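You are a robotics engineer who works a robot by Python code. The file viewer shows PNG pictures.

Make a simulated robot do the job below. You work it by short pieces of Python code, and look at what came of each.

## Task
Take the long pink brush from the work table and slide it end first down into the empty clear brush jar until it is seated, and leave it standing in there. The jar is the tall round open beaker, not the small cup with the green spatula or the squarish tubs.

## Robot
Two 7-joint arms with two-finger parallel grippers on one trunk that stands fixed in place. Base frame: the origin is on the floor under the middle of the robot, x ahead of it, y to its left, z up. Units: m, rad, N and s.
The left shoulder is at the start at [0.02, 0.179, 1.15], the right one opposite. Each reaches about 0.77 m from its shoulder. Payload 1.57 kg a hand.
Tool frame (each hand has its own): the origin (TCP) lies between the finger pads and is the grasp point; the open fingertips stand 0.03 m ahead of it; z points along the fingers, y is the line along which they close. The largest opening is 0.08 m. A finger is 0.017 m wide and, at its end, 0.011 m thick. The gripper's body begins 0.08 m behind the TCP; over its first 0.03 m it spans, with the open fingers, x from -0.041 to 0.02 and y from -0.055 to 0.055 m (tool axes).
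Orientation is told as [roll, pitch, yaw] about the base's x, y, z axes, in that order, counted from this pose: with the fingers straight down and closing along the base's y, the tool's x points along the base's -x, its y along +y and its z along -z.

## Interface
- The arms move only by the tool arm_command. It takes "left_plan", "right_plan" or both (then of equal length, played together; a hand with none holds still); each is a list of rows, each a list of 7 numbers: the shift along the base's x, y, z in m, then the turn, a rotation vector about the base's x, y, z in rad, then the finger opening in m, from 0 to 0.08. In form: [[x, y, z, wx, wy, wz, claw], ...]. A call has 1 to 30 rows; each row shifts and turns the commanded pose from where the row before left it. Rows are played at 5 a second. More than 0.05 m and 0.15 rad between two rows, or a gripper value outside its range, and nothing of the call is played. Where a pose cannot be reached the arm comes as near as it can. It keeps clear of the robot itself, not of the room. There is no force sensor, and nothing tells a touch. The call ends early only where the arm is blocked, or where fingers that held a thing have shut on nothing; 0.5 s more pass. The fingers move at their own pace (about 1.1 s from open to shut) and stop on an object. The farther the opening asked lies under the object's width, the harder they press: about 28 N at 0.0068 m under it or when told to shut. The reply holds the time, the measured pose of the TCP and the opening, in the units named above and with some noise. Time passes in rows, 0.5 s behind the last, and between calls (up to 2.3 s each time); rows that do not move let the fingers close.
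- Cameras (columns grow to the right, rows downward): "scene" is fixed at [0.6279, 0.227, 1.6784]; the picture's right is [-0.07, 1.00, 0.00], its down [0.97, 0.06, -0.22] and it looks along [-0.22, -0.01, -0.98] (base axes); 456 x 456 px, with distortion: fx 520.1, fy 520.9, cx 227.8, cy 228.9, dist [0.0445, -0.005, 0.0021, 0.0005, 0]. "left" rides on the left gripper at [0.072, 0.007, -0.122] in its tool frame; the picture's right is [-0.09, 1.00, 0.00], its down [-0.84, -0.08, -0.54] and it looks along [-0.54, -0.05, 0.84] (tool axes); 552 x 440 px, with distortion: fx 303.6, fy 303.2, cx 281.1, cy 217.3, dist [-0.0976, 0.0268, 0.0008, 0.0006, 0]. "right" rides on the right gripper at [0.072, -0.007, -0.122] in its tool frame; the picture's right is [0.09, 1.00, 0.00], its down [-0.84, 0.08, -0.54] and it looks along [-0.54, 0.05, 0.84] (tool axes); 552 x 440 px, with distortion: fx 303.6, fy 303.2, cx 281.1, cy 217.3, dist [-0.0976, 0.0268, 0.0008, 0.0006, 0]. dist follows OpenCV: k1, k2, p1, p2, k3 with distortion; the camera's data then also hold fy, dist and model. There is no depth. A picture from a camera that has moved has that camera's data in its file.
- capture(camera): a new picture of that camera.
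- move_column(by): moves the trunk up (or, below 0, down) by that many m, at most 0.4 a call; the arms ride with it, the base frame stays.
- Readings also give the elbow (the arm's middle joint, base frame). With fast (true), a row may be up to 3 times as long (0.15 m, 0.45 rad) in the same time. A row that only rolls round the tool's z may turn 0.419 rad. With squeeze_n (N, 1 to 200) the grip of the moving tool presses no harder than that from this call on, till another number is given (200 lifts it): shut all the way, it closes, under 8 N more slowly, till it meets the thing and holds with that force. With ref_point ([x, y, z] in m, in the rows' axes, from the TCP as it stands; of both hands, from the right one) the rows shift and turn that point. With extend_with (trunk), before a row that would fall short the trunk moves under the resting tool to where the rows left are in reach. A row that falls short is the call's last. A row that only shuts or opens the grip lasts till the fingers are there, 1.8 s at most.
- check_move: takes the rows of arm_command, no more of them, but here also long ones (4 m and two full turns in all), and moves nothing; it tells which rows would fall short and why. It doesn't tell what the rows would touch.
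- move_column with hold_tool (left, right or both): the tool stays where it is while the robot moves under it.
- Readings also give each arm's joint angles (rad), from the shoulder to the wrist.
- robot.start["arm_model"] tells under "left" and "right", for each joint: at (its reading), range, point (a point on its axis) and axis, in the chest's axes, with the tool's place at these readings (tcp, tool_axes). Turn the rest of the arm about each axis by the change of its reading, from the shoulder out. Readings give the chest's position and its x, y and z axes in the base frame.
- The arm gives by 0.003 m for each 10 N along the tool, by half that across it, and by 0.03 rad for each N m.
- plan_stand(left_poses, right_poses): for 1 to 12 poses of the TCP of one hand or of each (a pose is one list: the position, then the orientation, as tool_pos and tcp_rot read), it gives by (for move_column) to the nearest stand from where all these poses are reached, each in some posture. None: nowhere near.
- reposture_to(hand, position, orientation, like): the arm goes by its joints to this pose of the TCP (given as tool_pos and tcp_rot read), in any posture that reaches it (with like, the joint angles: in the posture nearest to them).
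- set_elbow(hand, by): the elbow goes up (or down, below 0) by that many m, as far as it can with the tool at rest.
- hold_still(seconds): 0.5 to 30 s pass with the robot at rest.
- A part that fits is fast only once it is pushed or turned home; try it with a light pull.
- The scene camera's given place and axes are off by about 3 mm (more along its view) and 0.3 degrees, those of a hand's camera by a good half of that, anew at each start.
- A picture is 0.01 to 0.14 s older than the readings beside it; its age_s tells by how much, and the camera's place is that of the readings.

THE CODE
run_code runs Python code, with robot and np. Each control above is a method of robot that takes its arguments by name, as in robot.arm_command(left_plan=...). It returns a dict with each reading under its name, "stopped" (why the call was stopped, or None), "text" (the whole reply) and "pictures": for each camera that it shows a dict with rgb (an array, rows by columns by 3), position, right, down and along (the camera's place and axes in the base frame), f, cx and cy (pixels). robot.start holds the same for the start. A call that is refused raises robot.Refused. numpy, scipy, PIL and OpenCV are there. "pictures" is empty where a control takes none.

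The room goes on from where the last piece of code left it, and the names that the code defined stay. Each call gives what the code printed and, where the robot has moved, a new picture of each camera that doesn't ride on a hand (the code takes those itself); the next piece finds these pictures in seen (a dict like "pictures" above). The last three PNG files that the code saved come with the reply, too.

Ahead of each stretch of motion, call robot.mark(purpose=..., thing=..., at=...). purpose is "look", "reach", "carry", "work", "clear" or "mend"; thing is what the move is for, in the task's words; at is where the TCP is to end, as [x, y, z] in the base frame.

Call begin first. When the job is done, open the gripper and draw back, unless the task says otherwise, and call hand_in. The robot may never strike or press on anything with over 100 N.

Request:
begin()

```text
The code runs in /workdir/runs/start0.
time: 0.0
left_tool_pos: [0.3008, 0.4101, 1.0394]
left_tcp_rot: [-0.001, -0.001, 0.001]
left_opening: 0.0801
left_joint angles: [0.162, 1.792, 0.007, 1.88, 1.833, -1.665, 0.307]
left_elbow: [0.0399, 0.4677, 1.2184]
right_tool_pos: [0.4025, -0.0015, 0.968]
right_tcp_rot: [-0.001, 0.0, -0.001]
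right_opening: 0.0799
right_joint angles: [1.436, 0.325, -1.304, 1.653, -1.682, 1.803, -1.843]
right_elbow: [0.3021, -0.2468, 1.1197]
trunk travel left (down, up): [-0.203, 0.367]
chest position: [0.0001, 0.0008, 1.1497]
chest axes: [[1.0, 0.0, 0.0], [0.0, 1.0, 0.0], [0.0, 0.0, 1.0]]
at 0 s; pictures: scene
```

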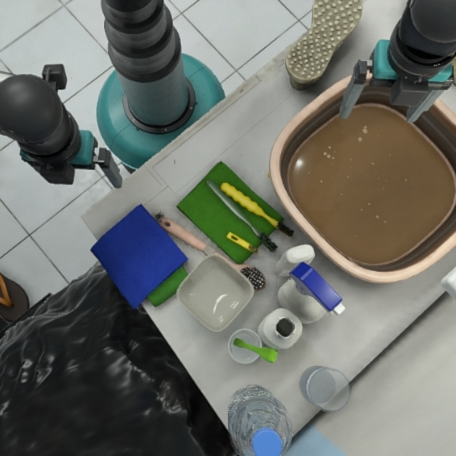

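```python
from PIL import Image
import cv2
print(robot.start.keys())
print(robot.start['text'])
print(robot.start['arm_model'])
P={}
for c in ['scene','left','right']:
    r=robot.capture(camera=c)
    p=r['pictures'][c]; P[c]=p
    print(c,{k:v for k,v in p.items() if k!='rgb'})
Image.fromarray(P['scene']['rgb']).resize((1368,1368),Image.LANCZOS).save('s.png')
Image.fromarray(P['left']['rgb']).resize((1104,880),Image.LANCZOS).save('l.png')
Image.fromarray(P['right']['rgb']).resize((1104,880),Image.LANCZOS).save('r.png')
```

```text
dict_keys(['stopped', 'text', 'time', 'left_tool_pos', 'left_tcp_rot', 'left_opening', 'left_joint angles', 'left_elbow', 'right_tool_pos', 'right_tcp_rot', 'right_opening', 'right_joint angles', 'right_elbow', 'trunk travel left (down, up)', 'chest position', 'chest axes', 'pictures', 'arm_model'])
time: 0.0
left_tool_pos: [0.3008, 0.4101, 1.0394]
left_tcp_rot: [-0.001, -0.001, 0.001]
left_opening: 0.0801
left_joint angles: [0.162, 1.792, 0.007, 1.88, 1.833, -1.665, 0.307]
left_elbow: [0.0399, 0.4677, 1.2184]
right_tool_pos: [0.4025, -0.0015, 0.968]
right_tcp_rot: [-0.001, 0.0, -0.001]
right_opening: 0.0799
right_joint angles: [1.436, 0.325, -1.304, 1.653, -1.682, 1.803, -1.843]
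right_elbow: [0.3021, -0.2468, 1.1197]
trunk travel left (down, up): [-0.203, 0.367]
chest position: [0.0001, 0.0008, 1.1497]
chest axes: [[1.0, 0.0, 0.0], [0.0, 1.0, 0.0], [0.0, 0.0, 1.0]]
{'left': {'at': [0.16162, 1.79158, 0.00785, 1.88007, 1.8319, -1.66504, 0.30665], 'range': [[-1.15192, 2.96706], [-0.40143, 2.56563], [-2.56563, 2.56563], [0.03491, 2.51327], [-2.86234, 2.86234], [-2.00713, 2.00713], [-3.00197, 3.00197]], 'point': [[0.02, 0.1132, 0.0], [0.02, 0.1792, 0.0], [0.0169, 0.2645, 0.0189], [0.0376, 0.4633, 0.0677], [0.1269, 0.4639, 0.0831], [0.3004, 0.4093, 0.1005], [0.3005, 0.4093, 0.0455]], 'axis': [[0.0, -1.0, 0.0], [0.987, 0.0, 0.161], [0.0353, -0.9757, -0.2162], [0.1648, 0.219, -0.9617], [-0.9496, 0.2987, -0.0947], [-0.3, -0.9539, -0.0003], [-0.0007, -0.0001, 1.0]], 'slides': [False, False, False, False, False, False, False], 'tcp': [0.3006, 0.4093, -0.1095], 'tool_axes': [[-1.0, -0.0019, -0.0007], [-0.0019, 1.0, 0.0001], [0.0007, 0.0001, -1.0]]}, 'right': {'at': [1.43676, 0.32411, -1.30394, 1.6523, -1.68232, 1.80275, -1.84342], 'range': [[-1.15192, 2.96706], [-0.40143, 2.56563], [-2.56563, 2.56563], [0.03491, 2.51327], [-2.86234, 2.86234], [-2.00713, 2.00713], [-3.00197, 3.00197]], 'point': [[0.02, -0.1132, 0.0], [0.02, -0.1792, 0.0], [0.1021, -0.207, -0.0111], [0.3032, -0.2461, -0.0307], [0.353, -0.1723, -0.0139], [0.4009, -0.001, 0.0281], [0.4009, -0.001, -0.0269]], 'axis': [[0.0, -1.0, 0.0], [-0.1336, 0.0, -0.991], [0.9394, -0.3185, -0.1267], [0.0457, -0.25, 0.9672], [0.2621, 0.9373, 0.2299], [-0.9631, 0.2692, 0.0001], [-0.0001, -0.0001, -1.0]], 'slides': [False, False, False, False, False, False, False], 'tcp': [0.4009, -0.001, -0.1819], 'tool_axes': [[-1.0, 0.0, 0.0001], [0.0, 1.0, -0.0001], [-0.0001, -0.0001, -1.0]]}}
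scene {'position': array([0.6279, 0.227 , 1.6784]), 'right': array([-0.0662,  0.9978,  0.    ]), 'down': array([ 0.9732,  0.0645, -0.2206]), 'along': array([-0.2201, -0.0146, -0.9754]), 'f': 520.1, 'cx': 227.8, 'cy': 228.9, 'fy': 520.9, 'dist': array([ 0.0445, -0.005 ,  0.0021,  0.0005,  0.    ]), 'model': 'radial', 'age_s': 0.064}
left {'position': array([0.2283, 0.419 , 1.1632]), 'right': array([ 0.0891,  0.996 , -0.001 ]), 'down': array([ 0.8375, -0.0744,  0.5415]), 'along': array([ 0.5393, -0.049 , -0.8407]), 'f': 303.6, 'cx': 281.1, 'cy': 217.3, 'fy': 303.2, 'dist': array([-0.0976,  0.0268,  0.0008,  0.0006,  0.    ]), 'model': 'radial', 'age_s': 0.042}
right {'position': array([ 0.3298, -0.0079,  1.0907]), 'right': array([-9.130e-02,  9.958e-01,  6.000e-04]), 'down': array([0.8376, 0.0764, 0.541 ]), 'along': array([ 0.5387,  0.05  , -0.841 ]), 'f': 303.6, 'cx': 281.1, 'cy': 217.3, 'fy': 303.2, 'dist': array([-0.0976,  0.0268,  0.0008,  0.0006,  0.    ]), 'model': 'radial', 'age_s': 0.028}
at 0 s; pictures: s.png, l.png, r.png
```

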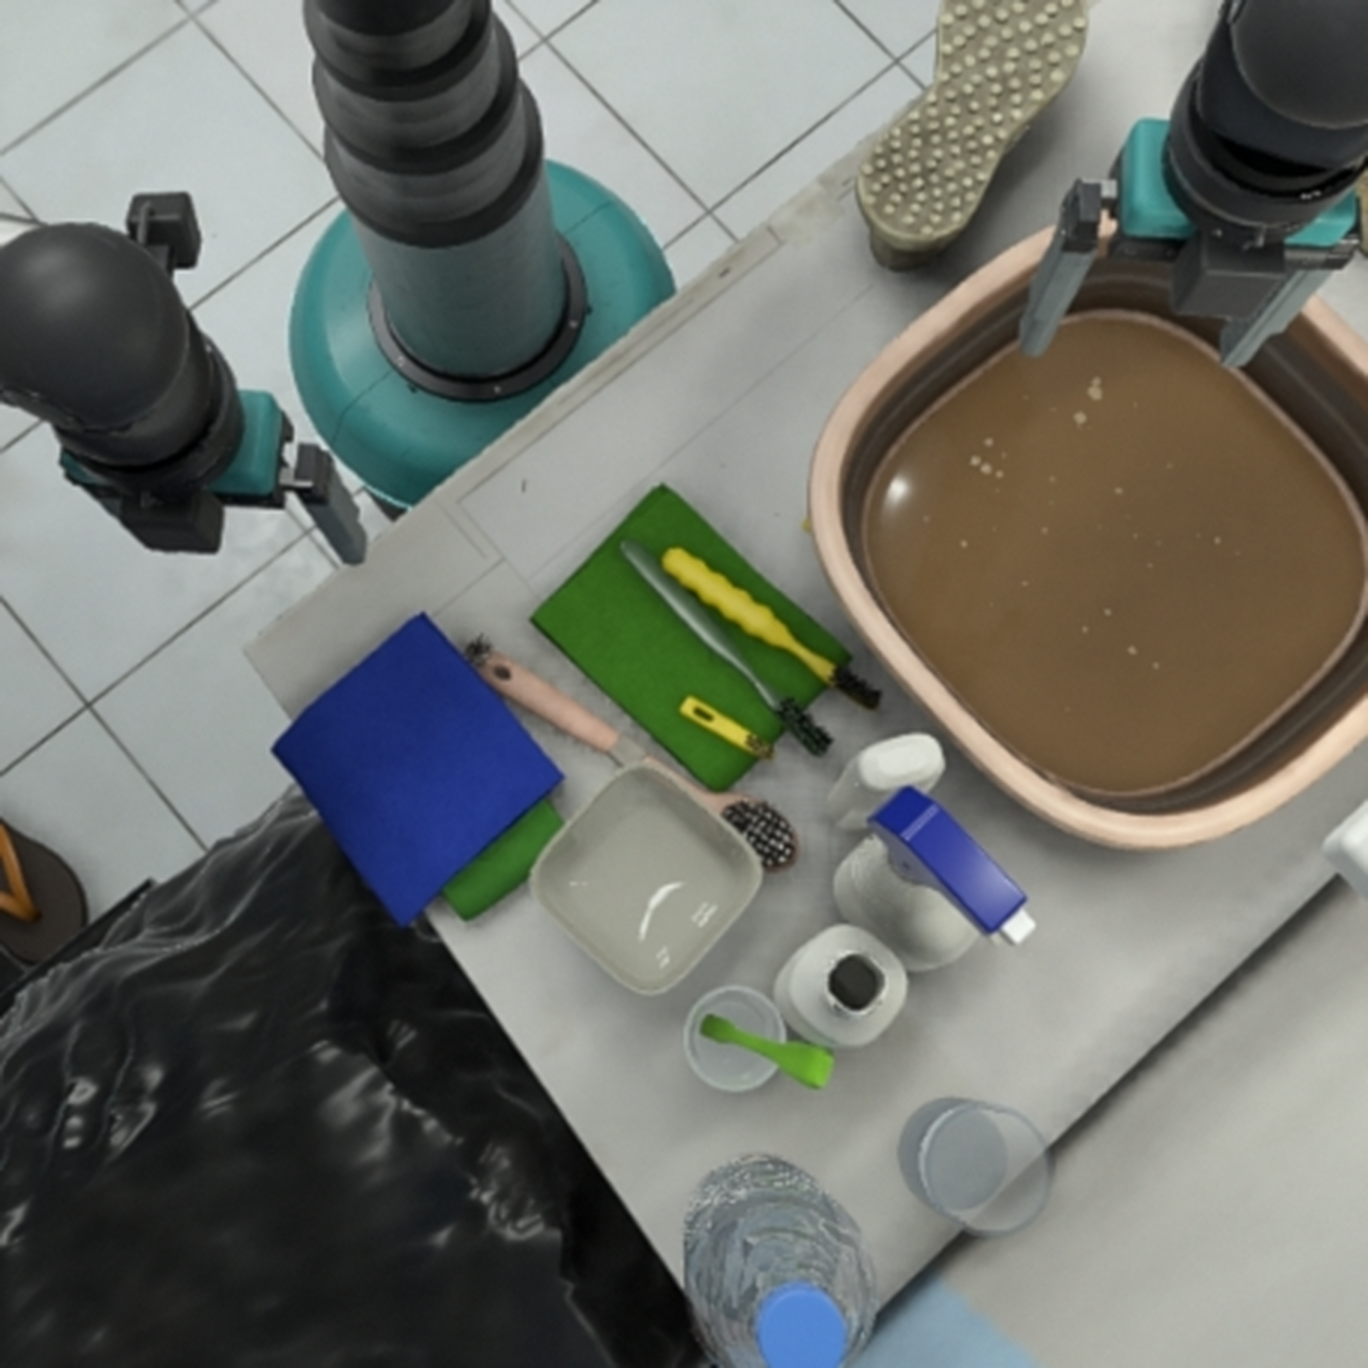

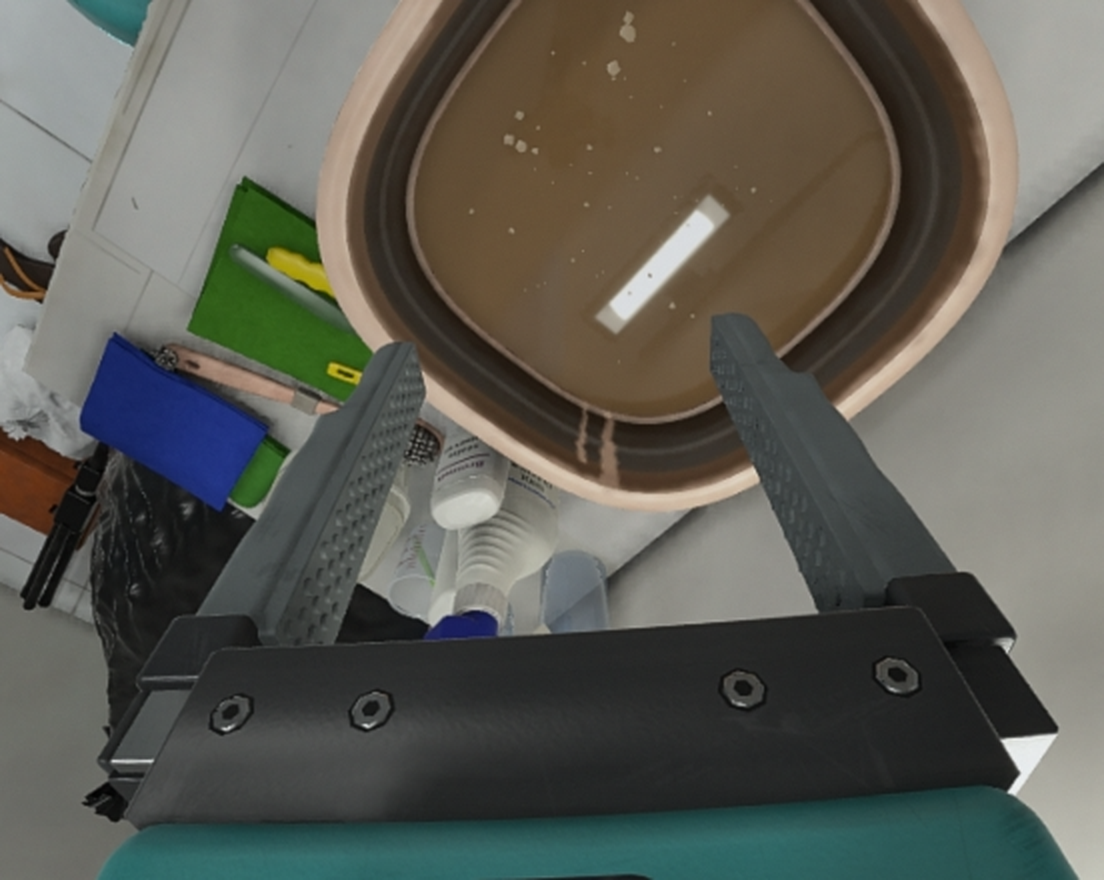

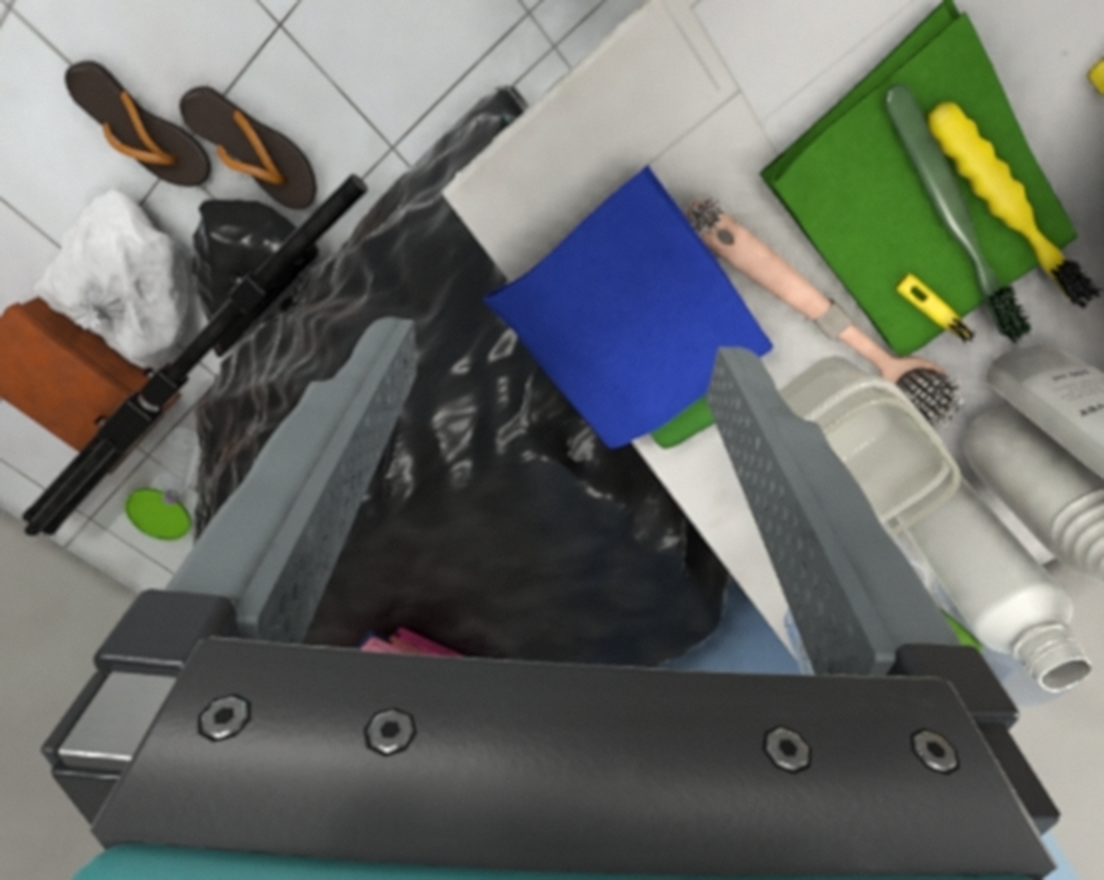

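```python
from scipy.spatial.transform import Rotation as Rot
def Kof(p): return np.array([[p['f'],0,p['cx']],[0,p['fy'],p['cy']],[0,0,1.]])
def Rof(p):
    M=np.stack([p['right'],p['down'],p['along']],1)
    U,S,Vt=np.linalg.svd(M); return U@Vt
def ray(p,uv):
    n=cv2.undistortPoints(np.array(uv,float).reshape(1,1,2),Kof(p),np.array(p['dist'],float)).ravel()
    d=Rof(p)@np.array([n[0],n[1],1]); return np.array(p['position'],float),d/np.linalg.norm(d)
def onz(p,uv,z):
    o,d=ray(p,uv); return o+d*(z-o[2])/d[2]
def proj(p,X):
    X=np.atleast_2d(np.array(X,float)); Xc=(X-p['position'])@Rof(p)
    uv,_=cv2.projectPoints(Xc.reshape(-1,1,3),np.zeros(3),np.zeros(3),Kof(p),np.array(p['dist'],float))
    return uv.reshape(-1,2)
def tri(*obs):
    A=np.zeros((3,3));b=np.zeros(3)
    for p,uv in obs:
        o,d=ray(p,uv);M=np.eye(3)-np.outer(d,d);A+=M;b+=M@o
    X=np.linalg.solve(A,b)
    return X.round(4),[ (proj(p,X)[0]-uv).round(1) for p,uv in obs]
def crop(p,x0,y0,x1,y1,s,name,grid=10,marks=None):
    im=Image.fromarray(p['rgb']).crop((x0,y0,x1,y1)).resize(((x1-x0)*s,(y1-y0)*s),Image.BICUBIC)
    a=np.array(im).copy()
    for x in range((x0//grid+1)*grid,x1,grid):
        X=int((x-x0+.5)*s); cv2.line(a,(X,0),(X,8),(255,0,0),1); cv2.putText(a,str(x),(X-12,20),0,.4,(255,0,0),1)
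    for y in range((y0//grid+1)*grid,y1,grid):
        Y=int((y-y0+.5)*s); cv2.line(a,(0,Y),(8,Y),(255,0,0),1); cv2.putText(a,str(y),(10,Y+4),0,.4,(255,0,0),1)
    if marks is not None:
        for u,v in marks:
            if abs(u)<5000 and abs(v)<5000: cv2.circle(a,(int((u-x0+.5)*s),int((v-y0+.5)*s)),2,(255,0,0),-1)
    Image.fromarray(a).save(name)
crop(P['scene'],145,195,285,315,8,'s.png')
crop(P['right'],330,80,500,230,6,'r.png')
crop(P['left'],40,150,240,260,6,'l.png')
```

```text
at 0 s; pictures: s.png, r.png, l.png
```

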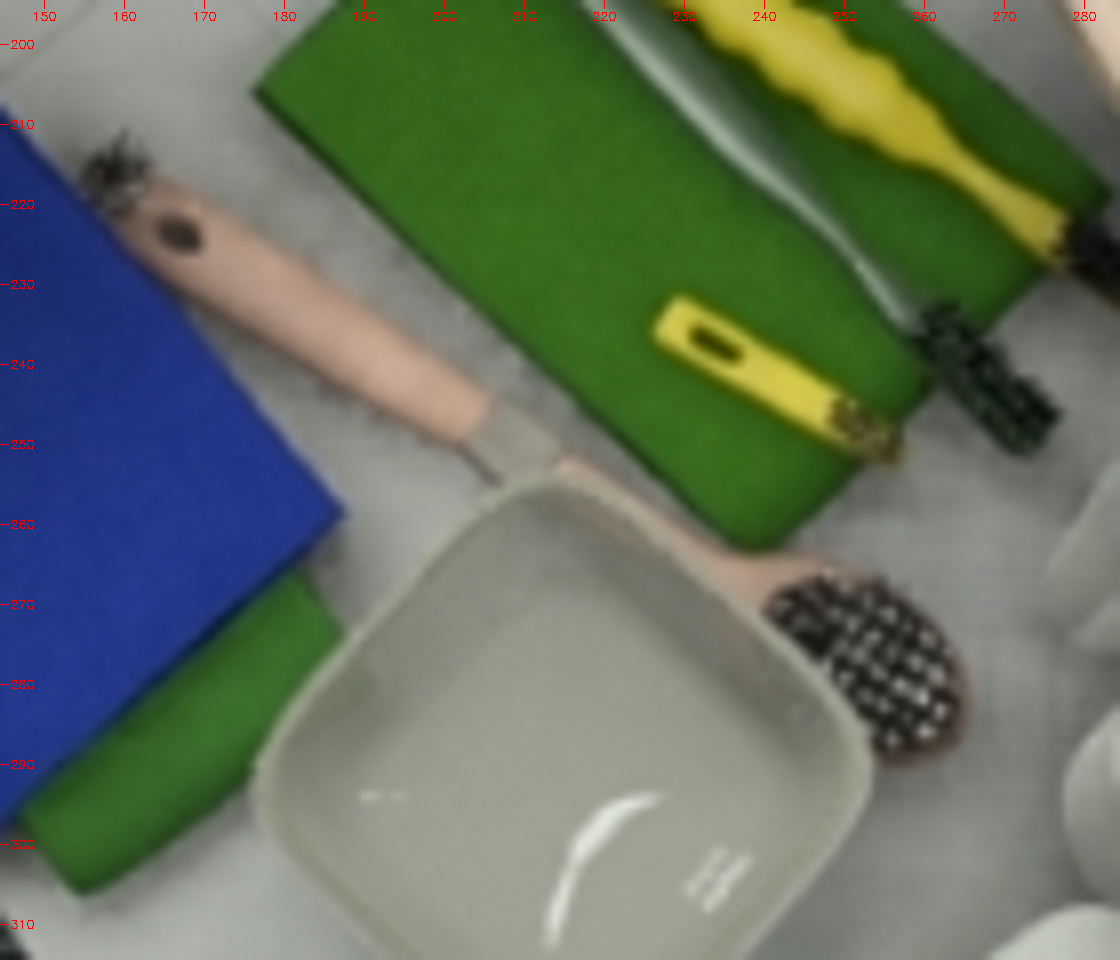

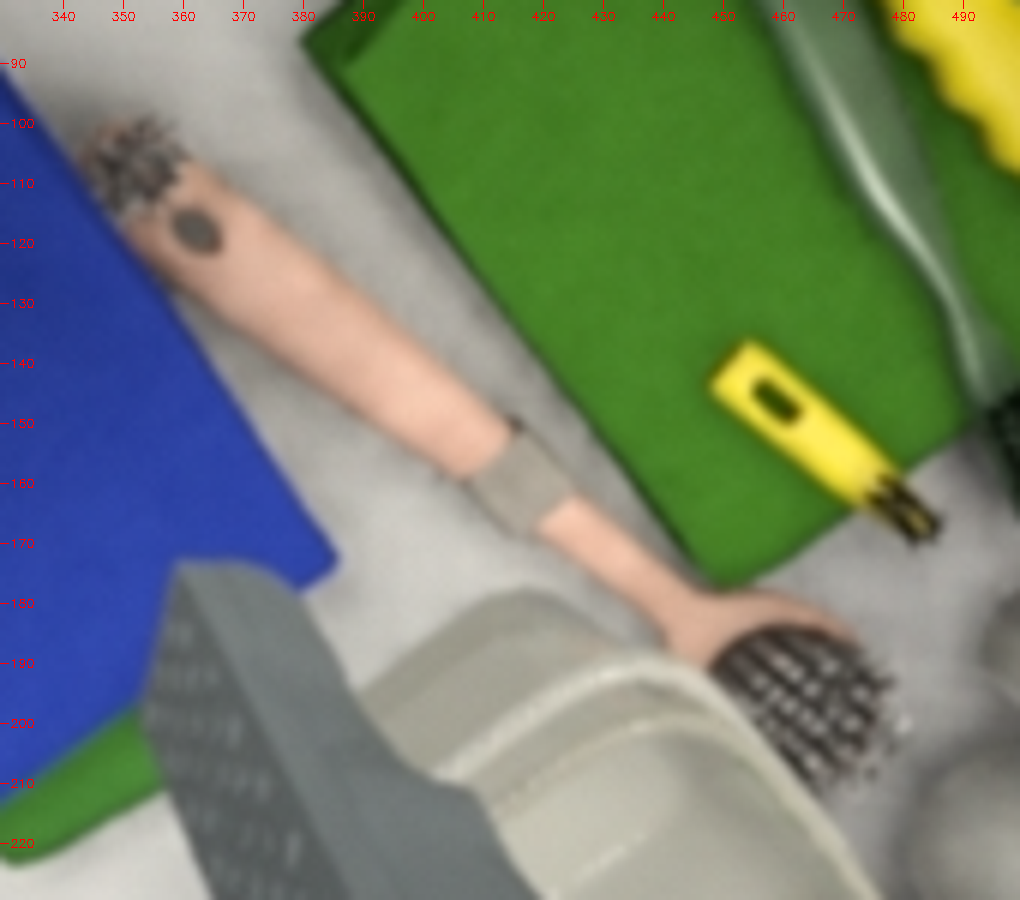

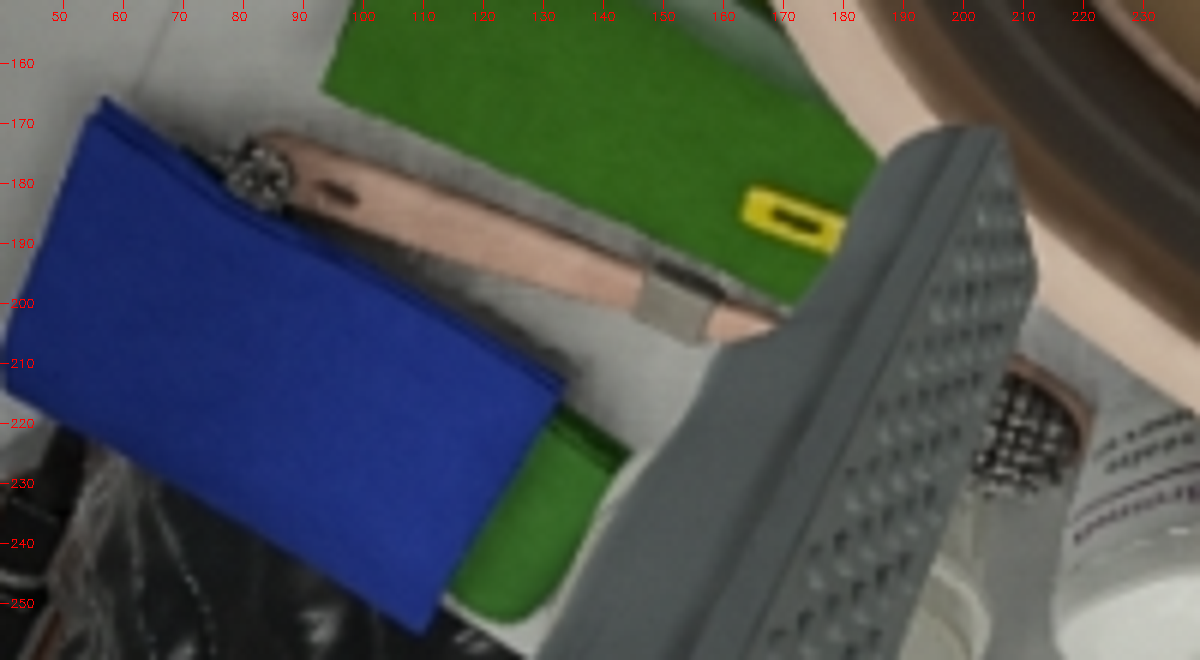

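```python
S,L,Rr=P['scene'],P['left'],P['right']
print('hole',tri((S,(166.8,223.6)),(Rr,(362.3,118)),(L,(95.7,181.5))))
print('collar',tri((S,(208.3,250)),(Rr,(416,159.5)),(L,(152,200.7))))
print('tuft',tri((S,(158.5,216)),(Rr,(351.5,107)),(L,(82.5,179))))
print('head bristle',tri((S,(253,278)),(Rr,(466,200)),(L,(208,224))))
print('yellow hole',tri((S,(233.8,237.6)),(Rr,(459,146.3)),(L,(172,186))))
print('green corner',tri((S,(176.3,206)),(Rr,(380,86.5)),(L,(93.5,164.5))))
print('blue corner',tri((S,(187.5,258.7)),(Rr,(386,173)),(L,(133.5,214))))
print('blue corner top',tri((S,(140.5,204.3)),(Rr,(323.3,82.5)),(L,(57,166))))
print('table corner',tri((S,(81,216.3)),(Rr,(221,95.5)),(L,(11.5,185))))
print('table mark',tri((S,(174.3,161.7)),(L,(67.2,101.3))))
print('tub near corner',tri((S,(213,253.7)),(Rr,(437,189))))
crop(P['scene'],215,300,375,456,7,'s.png')
crop(P['left'],170,200,330,330,7,'l.png')
crop(P['right'],370,160,552,370,5,'r.png')
```

```text
hole (array([0.4114, 0.0972, 0.7287]), [array([-0.4,  0.2]), array([ 0.6, -1.2]), array([0.3, 0.6])])
collar (array([0.4565, 0.1795, 0.727 ]), [array([0.1, 0.5]), array([ 0.4, -1.1]), array([-0.3,  0.5])])
tuft (array([0.4001, 0.081 , 0.7352]), [array([-0.6,  0.5]), array([ 1.2, -0.1]), array([-0.3, -0.5])])
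head bristle (array([0.5046, 0.2663, 0.7355]), [array([0.8, 0.8]), array([ 0.3, -0.5]), array([-1.2, -0.2])])
yellow hole (array([0.4306, 0.2252, 0.7338]), [array([0.1, 0.1]), array([ 0. , -1.4]), array([0.2, 1. ])])
green corner (array([0.377 , 0.1103, 0.7328]), [array([-1.5, -0. ]), array([1.7, 2.2]), array([ 0.3, -1.6])])
blue corner (array([0.4762, 0.1424, 0.7336]), [array([-0.2,  0.3]), array([ 0.5, -1.4]), array([0. , 0.7])])
blue corner top (array([0.3771, 0.0443, 0.7302]), [array([-0.5, -0.2]), array([ 0.4, -0.8]), array([0.7, 0.5])])
table corner (array([ 0.4048, -0.0698,  0.7174]), [array([-1.4, -0.1]), array([1.9, 0.1]), array([ 0.2, -0.2])])
table mark (array([0.284 , 0.0994, 0.719 ]), [array([-0.2, -0.3]), array([0.5, 0.3])])
tub near corner (array([0.4719, 0.19  , 0.7802]), [array([-0.4,  0.3]), array([ 0.7, -0.4])])
at 0 s; pictures: s.png, l.png, r.png
```

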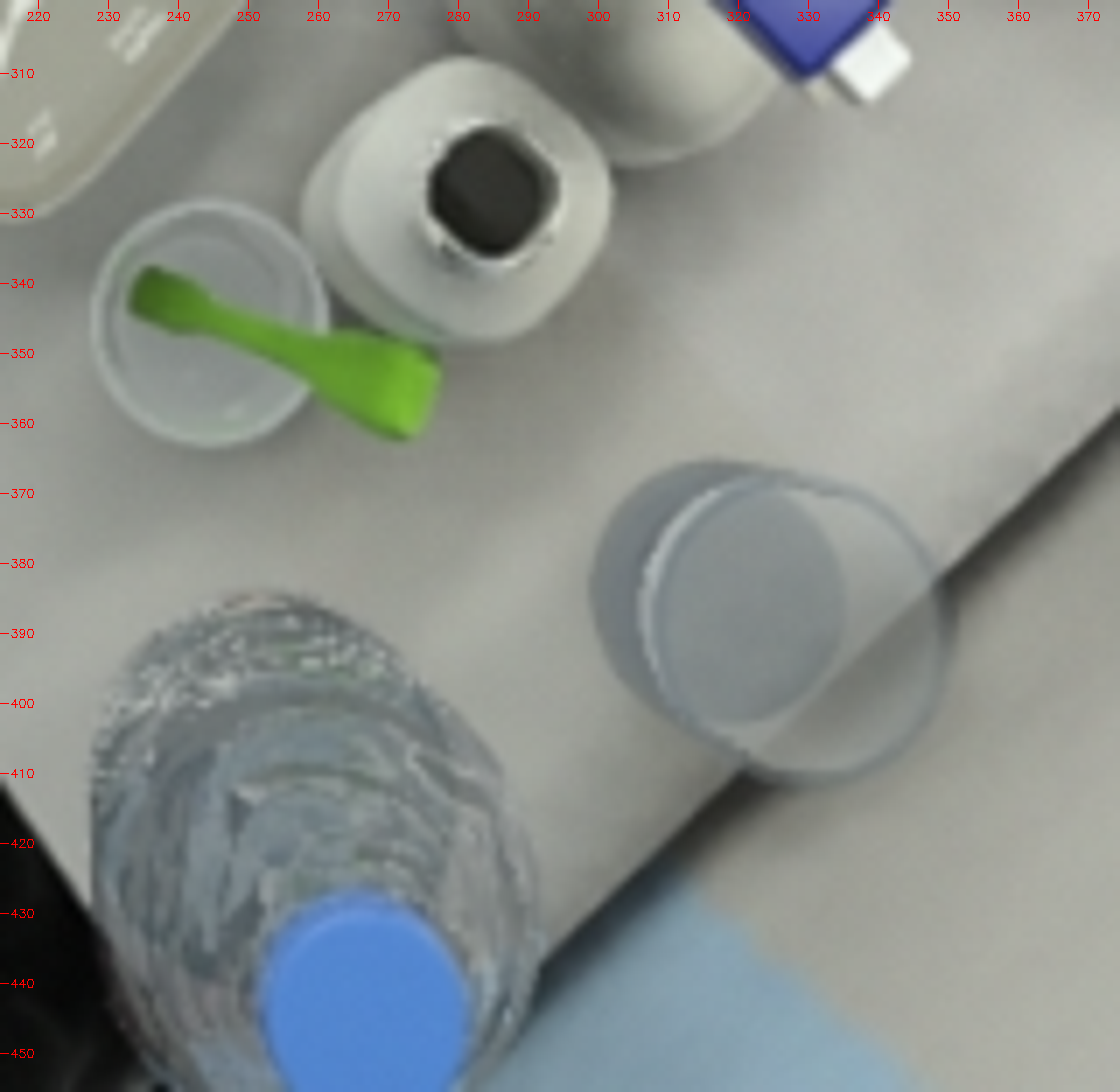

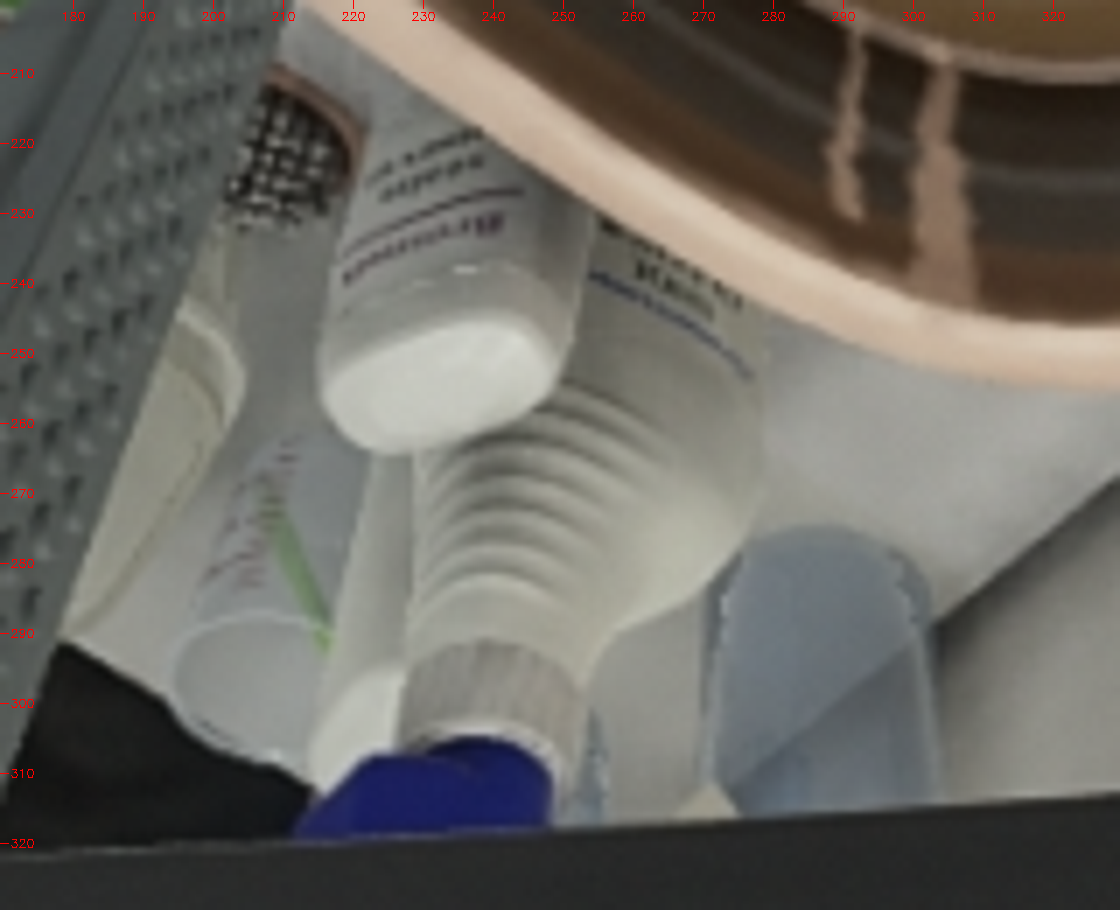

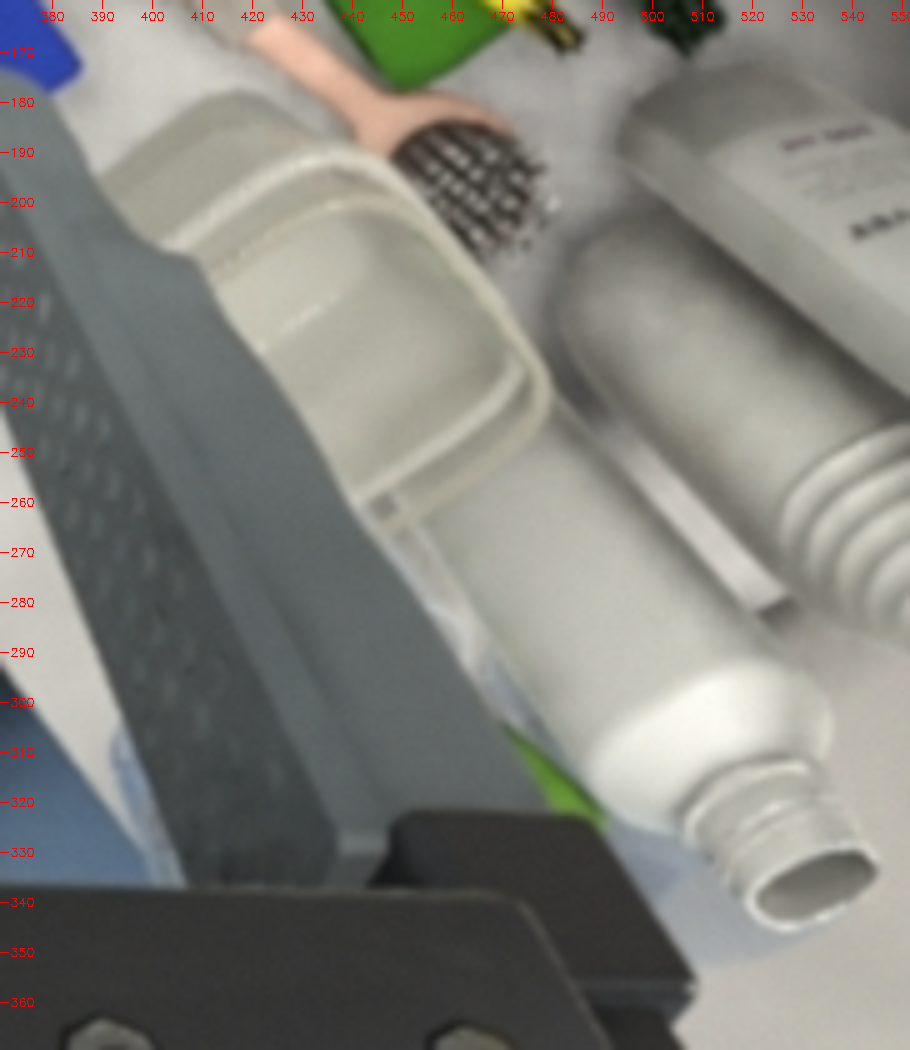

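```python
ZT=0.718
b=onz(S,(317.3,384),ZT);print('jar bottom',b, np.linalg.norm(onz(S,(298.7,384),ZT)-onz(S,(335.7,384),ZT)))
for z in [0.80,0.82,0.83,0.84,0.85,0.86,0.88]:
    print(z,onz(S,(328.3,389.7),z).round(4), np.linalg.norm(onz(S,(305.8,389),z)-onz(S,(350.7,389),z)).round(4),np.linalg.norm(onz(S,(328,367.3),z)-onz(S,(328,412),z)).round(4))
print('jar bottom in left',proj(L,b), 'right',proj(Rr,b), proj(Rr,b+[0,0,.12]))
print('bottle mouth',tri((S,(285,327)),(Rr,(532,337.5))))
print('white flat bottle top',tri((S,(301,253.5)),(L,(232.5,254.5))))
print('spray base',onz(S,(297,296),ZT))
for z in [0.9,0.95,0.98,1.0,1.05]:
    print(z,'spray head',onz(S,(302,268),z).round(3),onz(S,(340,309),z).round(3),'water cap',onz(S,(266.5,442),z).round(3))
print('water bottle base',onz(S,(253,410),ZT))
print('spray rear',tri((S,(302,262.5)),(L,(240,305))))
for n,uv in dict(tail=(155.5,215.5),handle_a=(160,225),handle_b=(168,217),c1=(202,250.5),c2=(206,244.3),c3=(214.5,250.5),head_tip=(264,287),h1=(255,266),h2=(244,285)).items():
    print(n,onz(S,uv,0.726).round(4))
for n,uv in dict(tail=(344,103),ha=(355,124),hb=(367,108),hc=(379,141),hd=(390,127),c1=(407.5,159.5),c2=(414,150),c3=(425,160),c4=(416,169.5),head_tip=(474,207)).items():
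    print(n,onz(Rr,uv,0.726).round(4))
```

```text
jar bottom [0.67981552 0.38852344 0.718     ] 0.06506009496025335
0.8 [0.6828 0.3925 0.8   ] 0.072 0.0682
0.82 [0.6816 0.3888 0.82  ] 0.0703 0.0666
0.83 [0.681  0.3869 0.83  ] 0.0695 0.0658
0.84 [0.6803 0.385  0.84  ] 0.0687 0.0651
0.85 [0.6797 0.3831 0.85  ] 0.0679 0.0643
0.86 [0.6791 0.3812 0.86  ] 0.0671 0.0635
0.88 [0.6778 0.3774 0.88  ] 0.0654 0.062
jar bottom in left [[286.13371665 285.20893595]] right [[482.9742515  285.13800183]] [[525.52499803 343.13946157]]
bottle mouth (array([0.5945, 0.3086, 0.8911]), [array([-0.8,  0.8]), array([ 1.6, -0.5])])
white flat bottle top (array([0.4752, 0.3336, 0.8592]), [array([-0.2, -0.1]), array([0.3, 0.1])])
spray base [0.52851435 0.34769951 0.718     ]
0.9 spray head [0.505 0.331 0.9  ] [0.562 0.389 0.9  ] water cap [0.752 0.289 0.9  ]
0.95 spray head [0.513 0.324 0.95 ] [0.566 0.378 0.95 ] water cap [0.744 0.285 0.95 ]
0.98 spray head [0.518 0.32  0.98 ] [0.569 0.372 0.98 ] water cap [0.739 0.283 0.98 ]
1.0 spray head [0.521 0.318 1.   ] [0.57  0.368 1.   ] water cap [0.736 0.281 1.   ]
1.05 spray head [0.529 0.311 1.05 ] [0.575 0.358 1.05 ] water cap [0.728 0.277 1.05 ]
water bottle base [0.73068415 0.27780645 0.718     ]
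spray rear (array([0.5023, 0.3365, 0.9178]), [array([5.6, 2.2]), array([-7.1, -1.6])])
tail [0.3961 0.0749 0.726 ]
handle_a [0.4139 0.0851 0.726 ]
handle_b [0.3975 0.0987 0.726 ]
c1 [0.4572 0.1676 0.726 ]
c2 [0.445  0.1741 0.726 ]
c3 [0.4556 0.1908 0.726 ]
head_tip [0.5171 0.286  0.726 ]
h1 [0.4796 0.2675 0.726 ]
h2 [0.5159 0.2493 0.726 ]
tail [0.3986 0.0723 0.726 ]
ha [0.4217 0.0903 0.726 ]
hb [0.4013 0.1006 0.726 ]
hc [0.4395 0.1249 0.726 ]
hd [0.4206 0.134  0.726 ]
c1 [0.4597 0.1686 0.726 ]
c2 [0.4461 0.1732 0.726 ]
c3 [0.4578 0.1922 0.726 ]
c4 [0.4722 0.1844 0.726 ]
head_tip [0.5201 0.2906 0.726 ]
at 0 s; pictures: none, as the robot has not moved
```

```python
def avgcap(c,n=6):
    ps=[robot.capture(camera=c)['pictures'][c] for _ in range(n)]
    p=dict(ps[-1]); p['rgb']=np.mean([q['rgb'].astype(float) for q in ps],0).round().astype(np.uint8)
    for k in ['position','right','down','along']: p[k]=np.mean([q[k] for q in ps],0)
    return p
crop(S,260,225,400,345,8,'s.png')
crop(S,0,50,140,200,7,'r.png')
crop(S,320,0,456,135,7,'l.png')
tail=np.array([0.397,0.074]); u=np.array([0.518,0.288])-tail; Lb=np.linalg.norm(u); u/=Lb; n=np.array([u[1],-u[0]])
print(Lb,u,np.degrees(np.arctan2(u[1],u[0])))
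def sn(X): return np.array([(X[:2]-tail)@u,(X[:2]-tail)@n,X[2]]).round(4)
for uv in [(176.5,291),(187,275),(197,263),(205,256),(213,253.5),(222,256),(232,263.5),(241,272),(250,283),(253.5,291)]:
    print('tub rim',uv,sn(onz(S,uv,0.78)))
for uv in [(390,194),(403,183),(416,177.5),(428,182)]:
    print('tub base',sn(onz(Rr,uv,0.72)))
for uv in [(176.3,206),(210,239),(236,263),(241,263)]: print('green',sn(onz(S,uv,0.73)))
for uv in [(140.5,204.3),(165,230),(187.5,258.7)]: print('blue',sn(onz(S,uv,0.732)))
# rail edge in the tool frame
Rdef=np.diag([-1.,1,-1])
for uv in [(107,325),(459,303),(62,412),(509,387)]:
    o,d=ray(L,uv); o=Rdef.T@(o-np.array(robot.start['left_tool_pos'])); d=Rdef.T@d
    print('rail',(o+d*(0.02-o[0])/d[0]).round(4))
for uv in [(240,291),(240,298),(240,305),(225,318)]:
    print(uv,[ (onz(L,uv,z).round(3), proj(S,onz(L,uv,z))[0].round()) for z in (0.88,0.90,0.92,0.94)])
```

```text
0.2458393784567476 [0.49219129 0.87048707] 60.51528947572879
tub rim (176.5, 291) [0.1215 0.0958 0.78  ]
tub rim (187, 275) [0.1211 0.0631 0.78  ]
tub rim (197, 263) [0.1238 0.0362 0.78  ]
tub rim (205, 256) [0.1286 0.0183 0.78  ]
tub rim (213, 253.5) [0.1379 0.0069 0.78  ]
tub rim (222, 256) [0.1535 0.002  0.78  ]
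tub rim (232, 263.5) [0.1753 0.0034 0.78  ]
tub rim (241, 272) [0.1966 0.0073 0.78  ]
tub rim (250, 283) [0.2199 0.0148 0.78  ]
tub rim (253.5, 291) [0.2324 0.0231 0.78  ]
tub base [0.1349 0.0589 0.72  ]
tub base [0.1374 0.0361 0.72  ]
tub base [0.1461 0.0197 0.72  ]
tub base [0.1652 0.0145 0.72  ]
green [ 0.0235 -0.0373  0.73  ]
green [ 0.112  -0.0194  0.73  ]
green [ 0.177  -0.0082  0.73  ]
green [ 0.1847 -0.0132  0.73  ]
blue [-0.0342 -0.0027  0.732 ]
blue [0.0327 0.0127 0.732 ]
blue [0.0982 0.0344 0.732 ]
rail [ 0.02   -0.0355 -0.0816]
rail [ 0.02    0.0424 -0.0811]
rail [ 0.02   -0.035  -0.1006]
rail [ 0.02    0.0423 -0.0995]
(240, 291) [(array([0.521, 0.338, 0.88 ]), array([304., 281.])), (array([0.5  , 0.343, 0.9  ]), array([310., 266.])), (array([0.48 , 0.349, 0.92 ]), array([317., 250.])), (array([0.459, 0.355, 0.94 ]), array([324., 234.]))]
(240, 298) [(array([0.535, 0.335, 0.88 ]), array([303., 289.])), (array([0.513, 0.341, 0.9  ]), array([309., 274.])), (array([0.491, 0.347, 0.92 ]), array([315., 258.])), (array([0.47 , 0.353, 0.94 ]), array([322., 241.]))]
(240, 305) [(array([0.548, 0.333, 0.88 ]), array([301., 298.])), (array([0.526, 0.339, 0.9  ]), array([307., 282.])), (array([0.503, 0.345, 0.92 ]), array([314., 265.])), (array([0.481, 0.351, 0.94 ]), array([321., 248.]))]
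(225, 318) [(array([0.574, 0.307, 0.88 ]), array([283., 314.])), (array([0.55 , 0.315, 0.9  ]), array([290., 297.])), (array([0.525, 0.323, 0.92 ]), array([298., 280.])), (array([0.501, 0.331, 0.94 ]), array([306., 261.]))]
at 0 s; pictures: s.png, r.png, l.png
```

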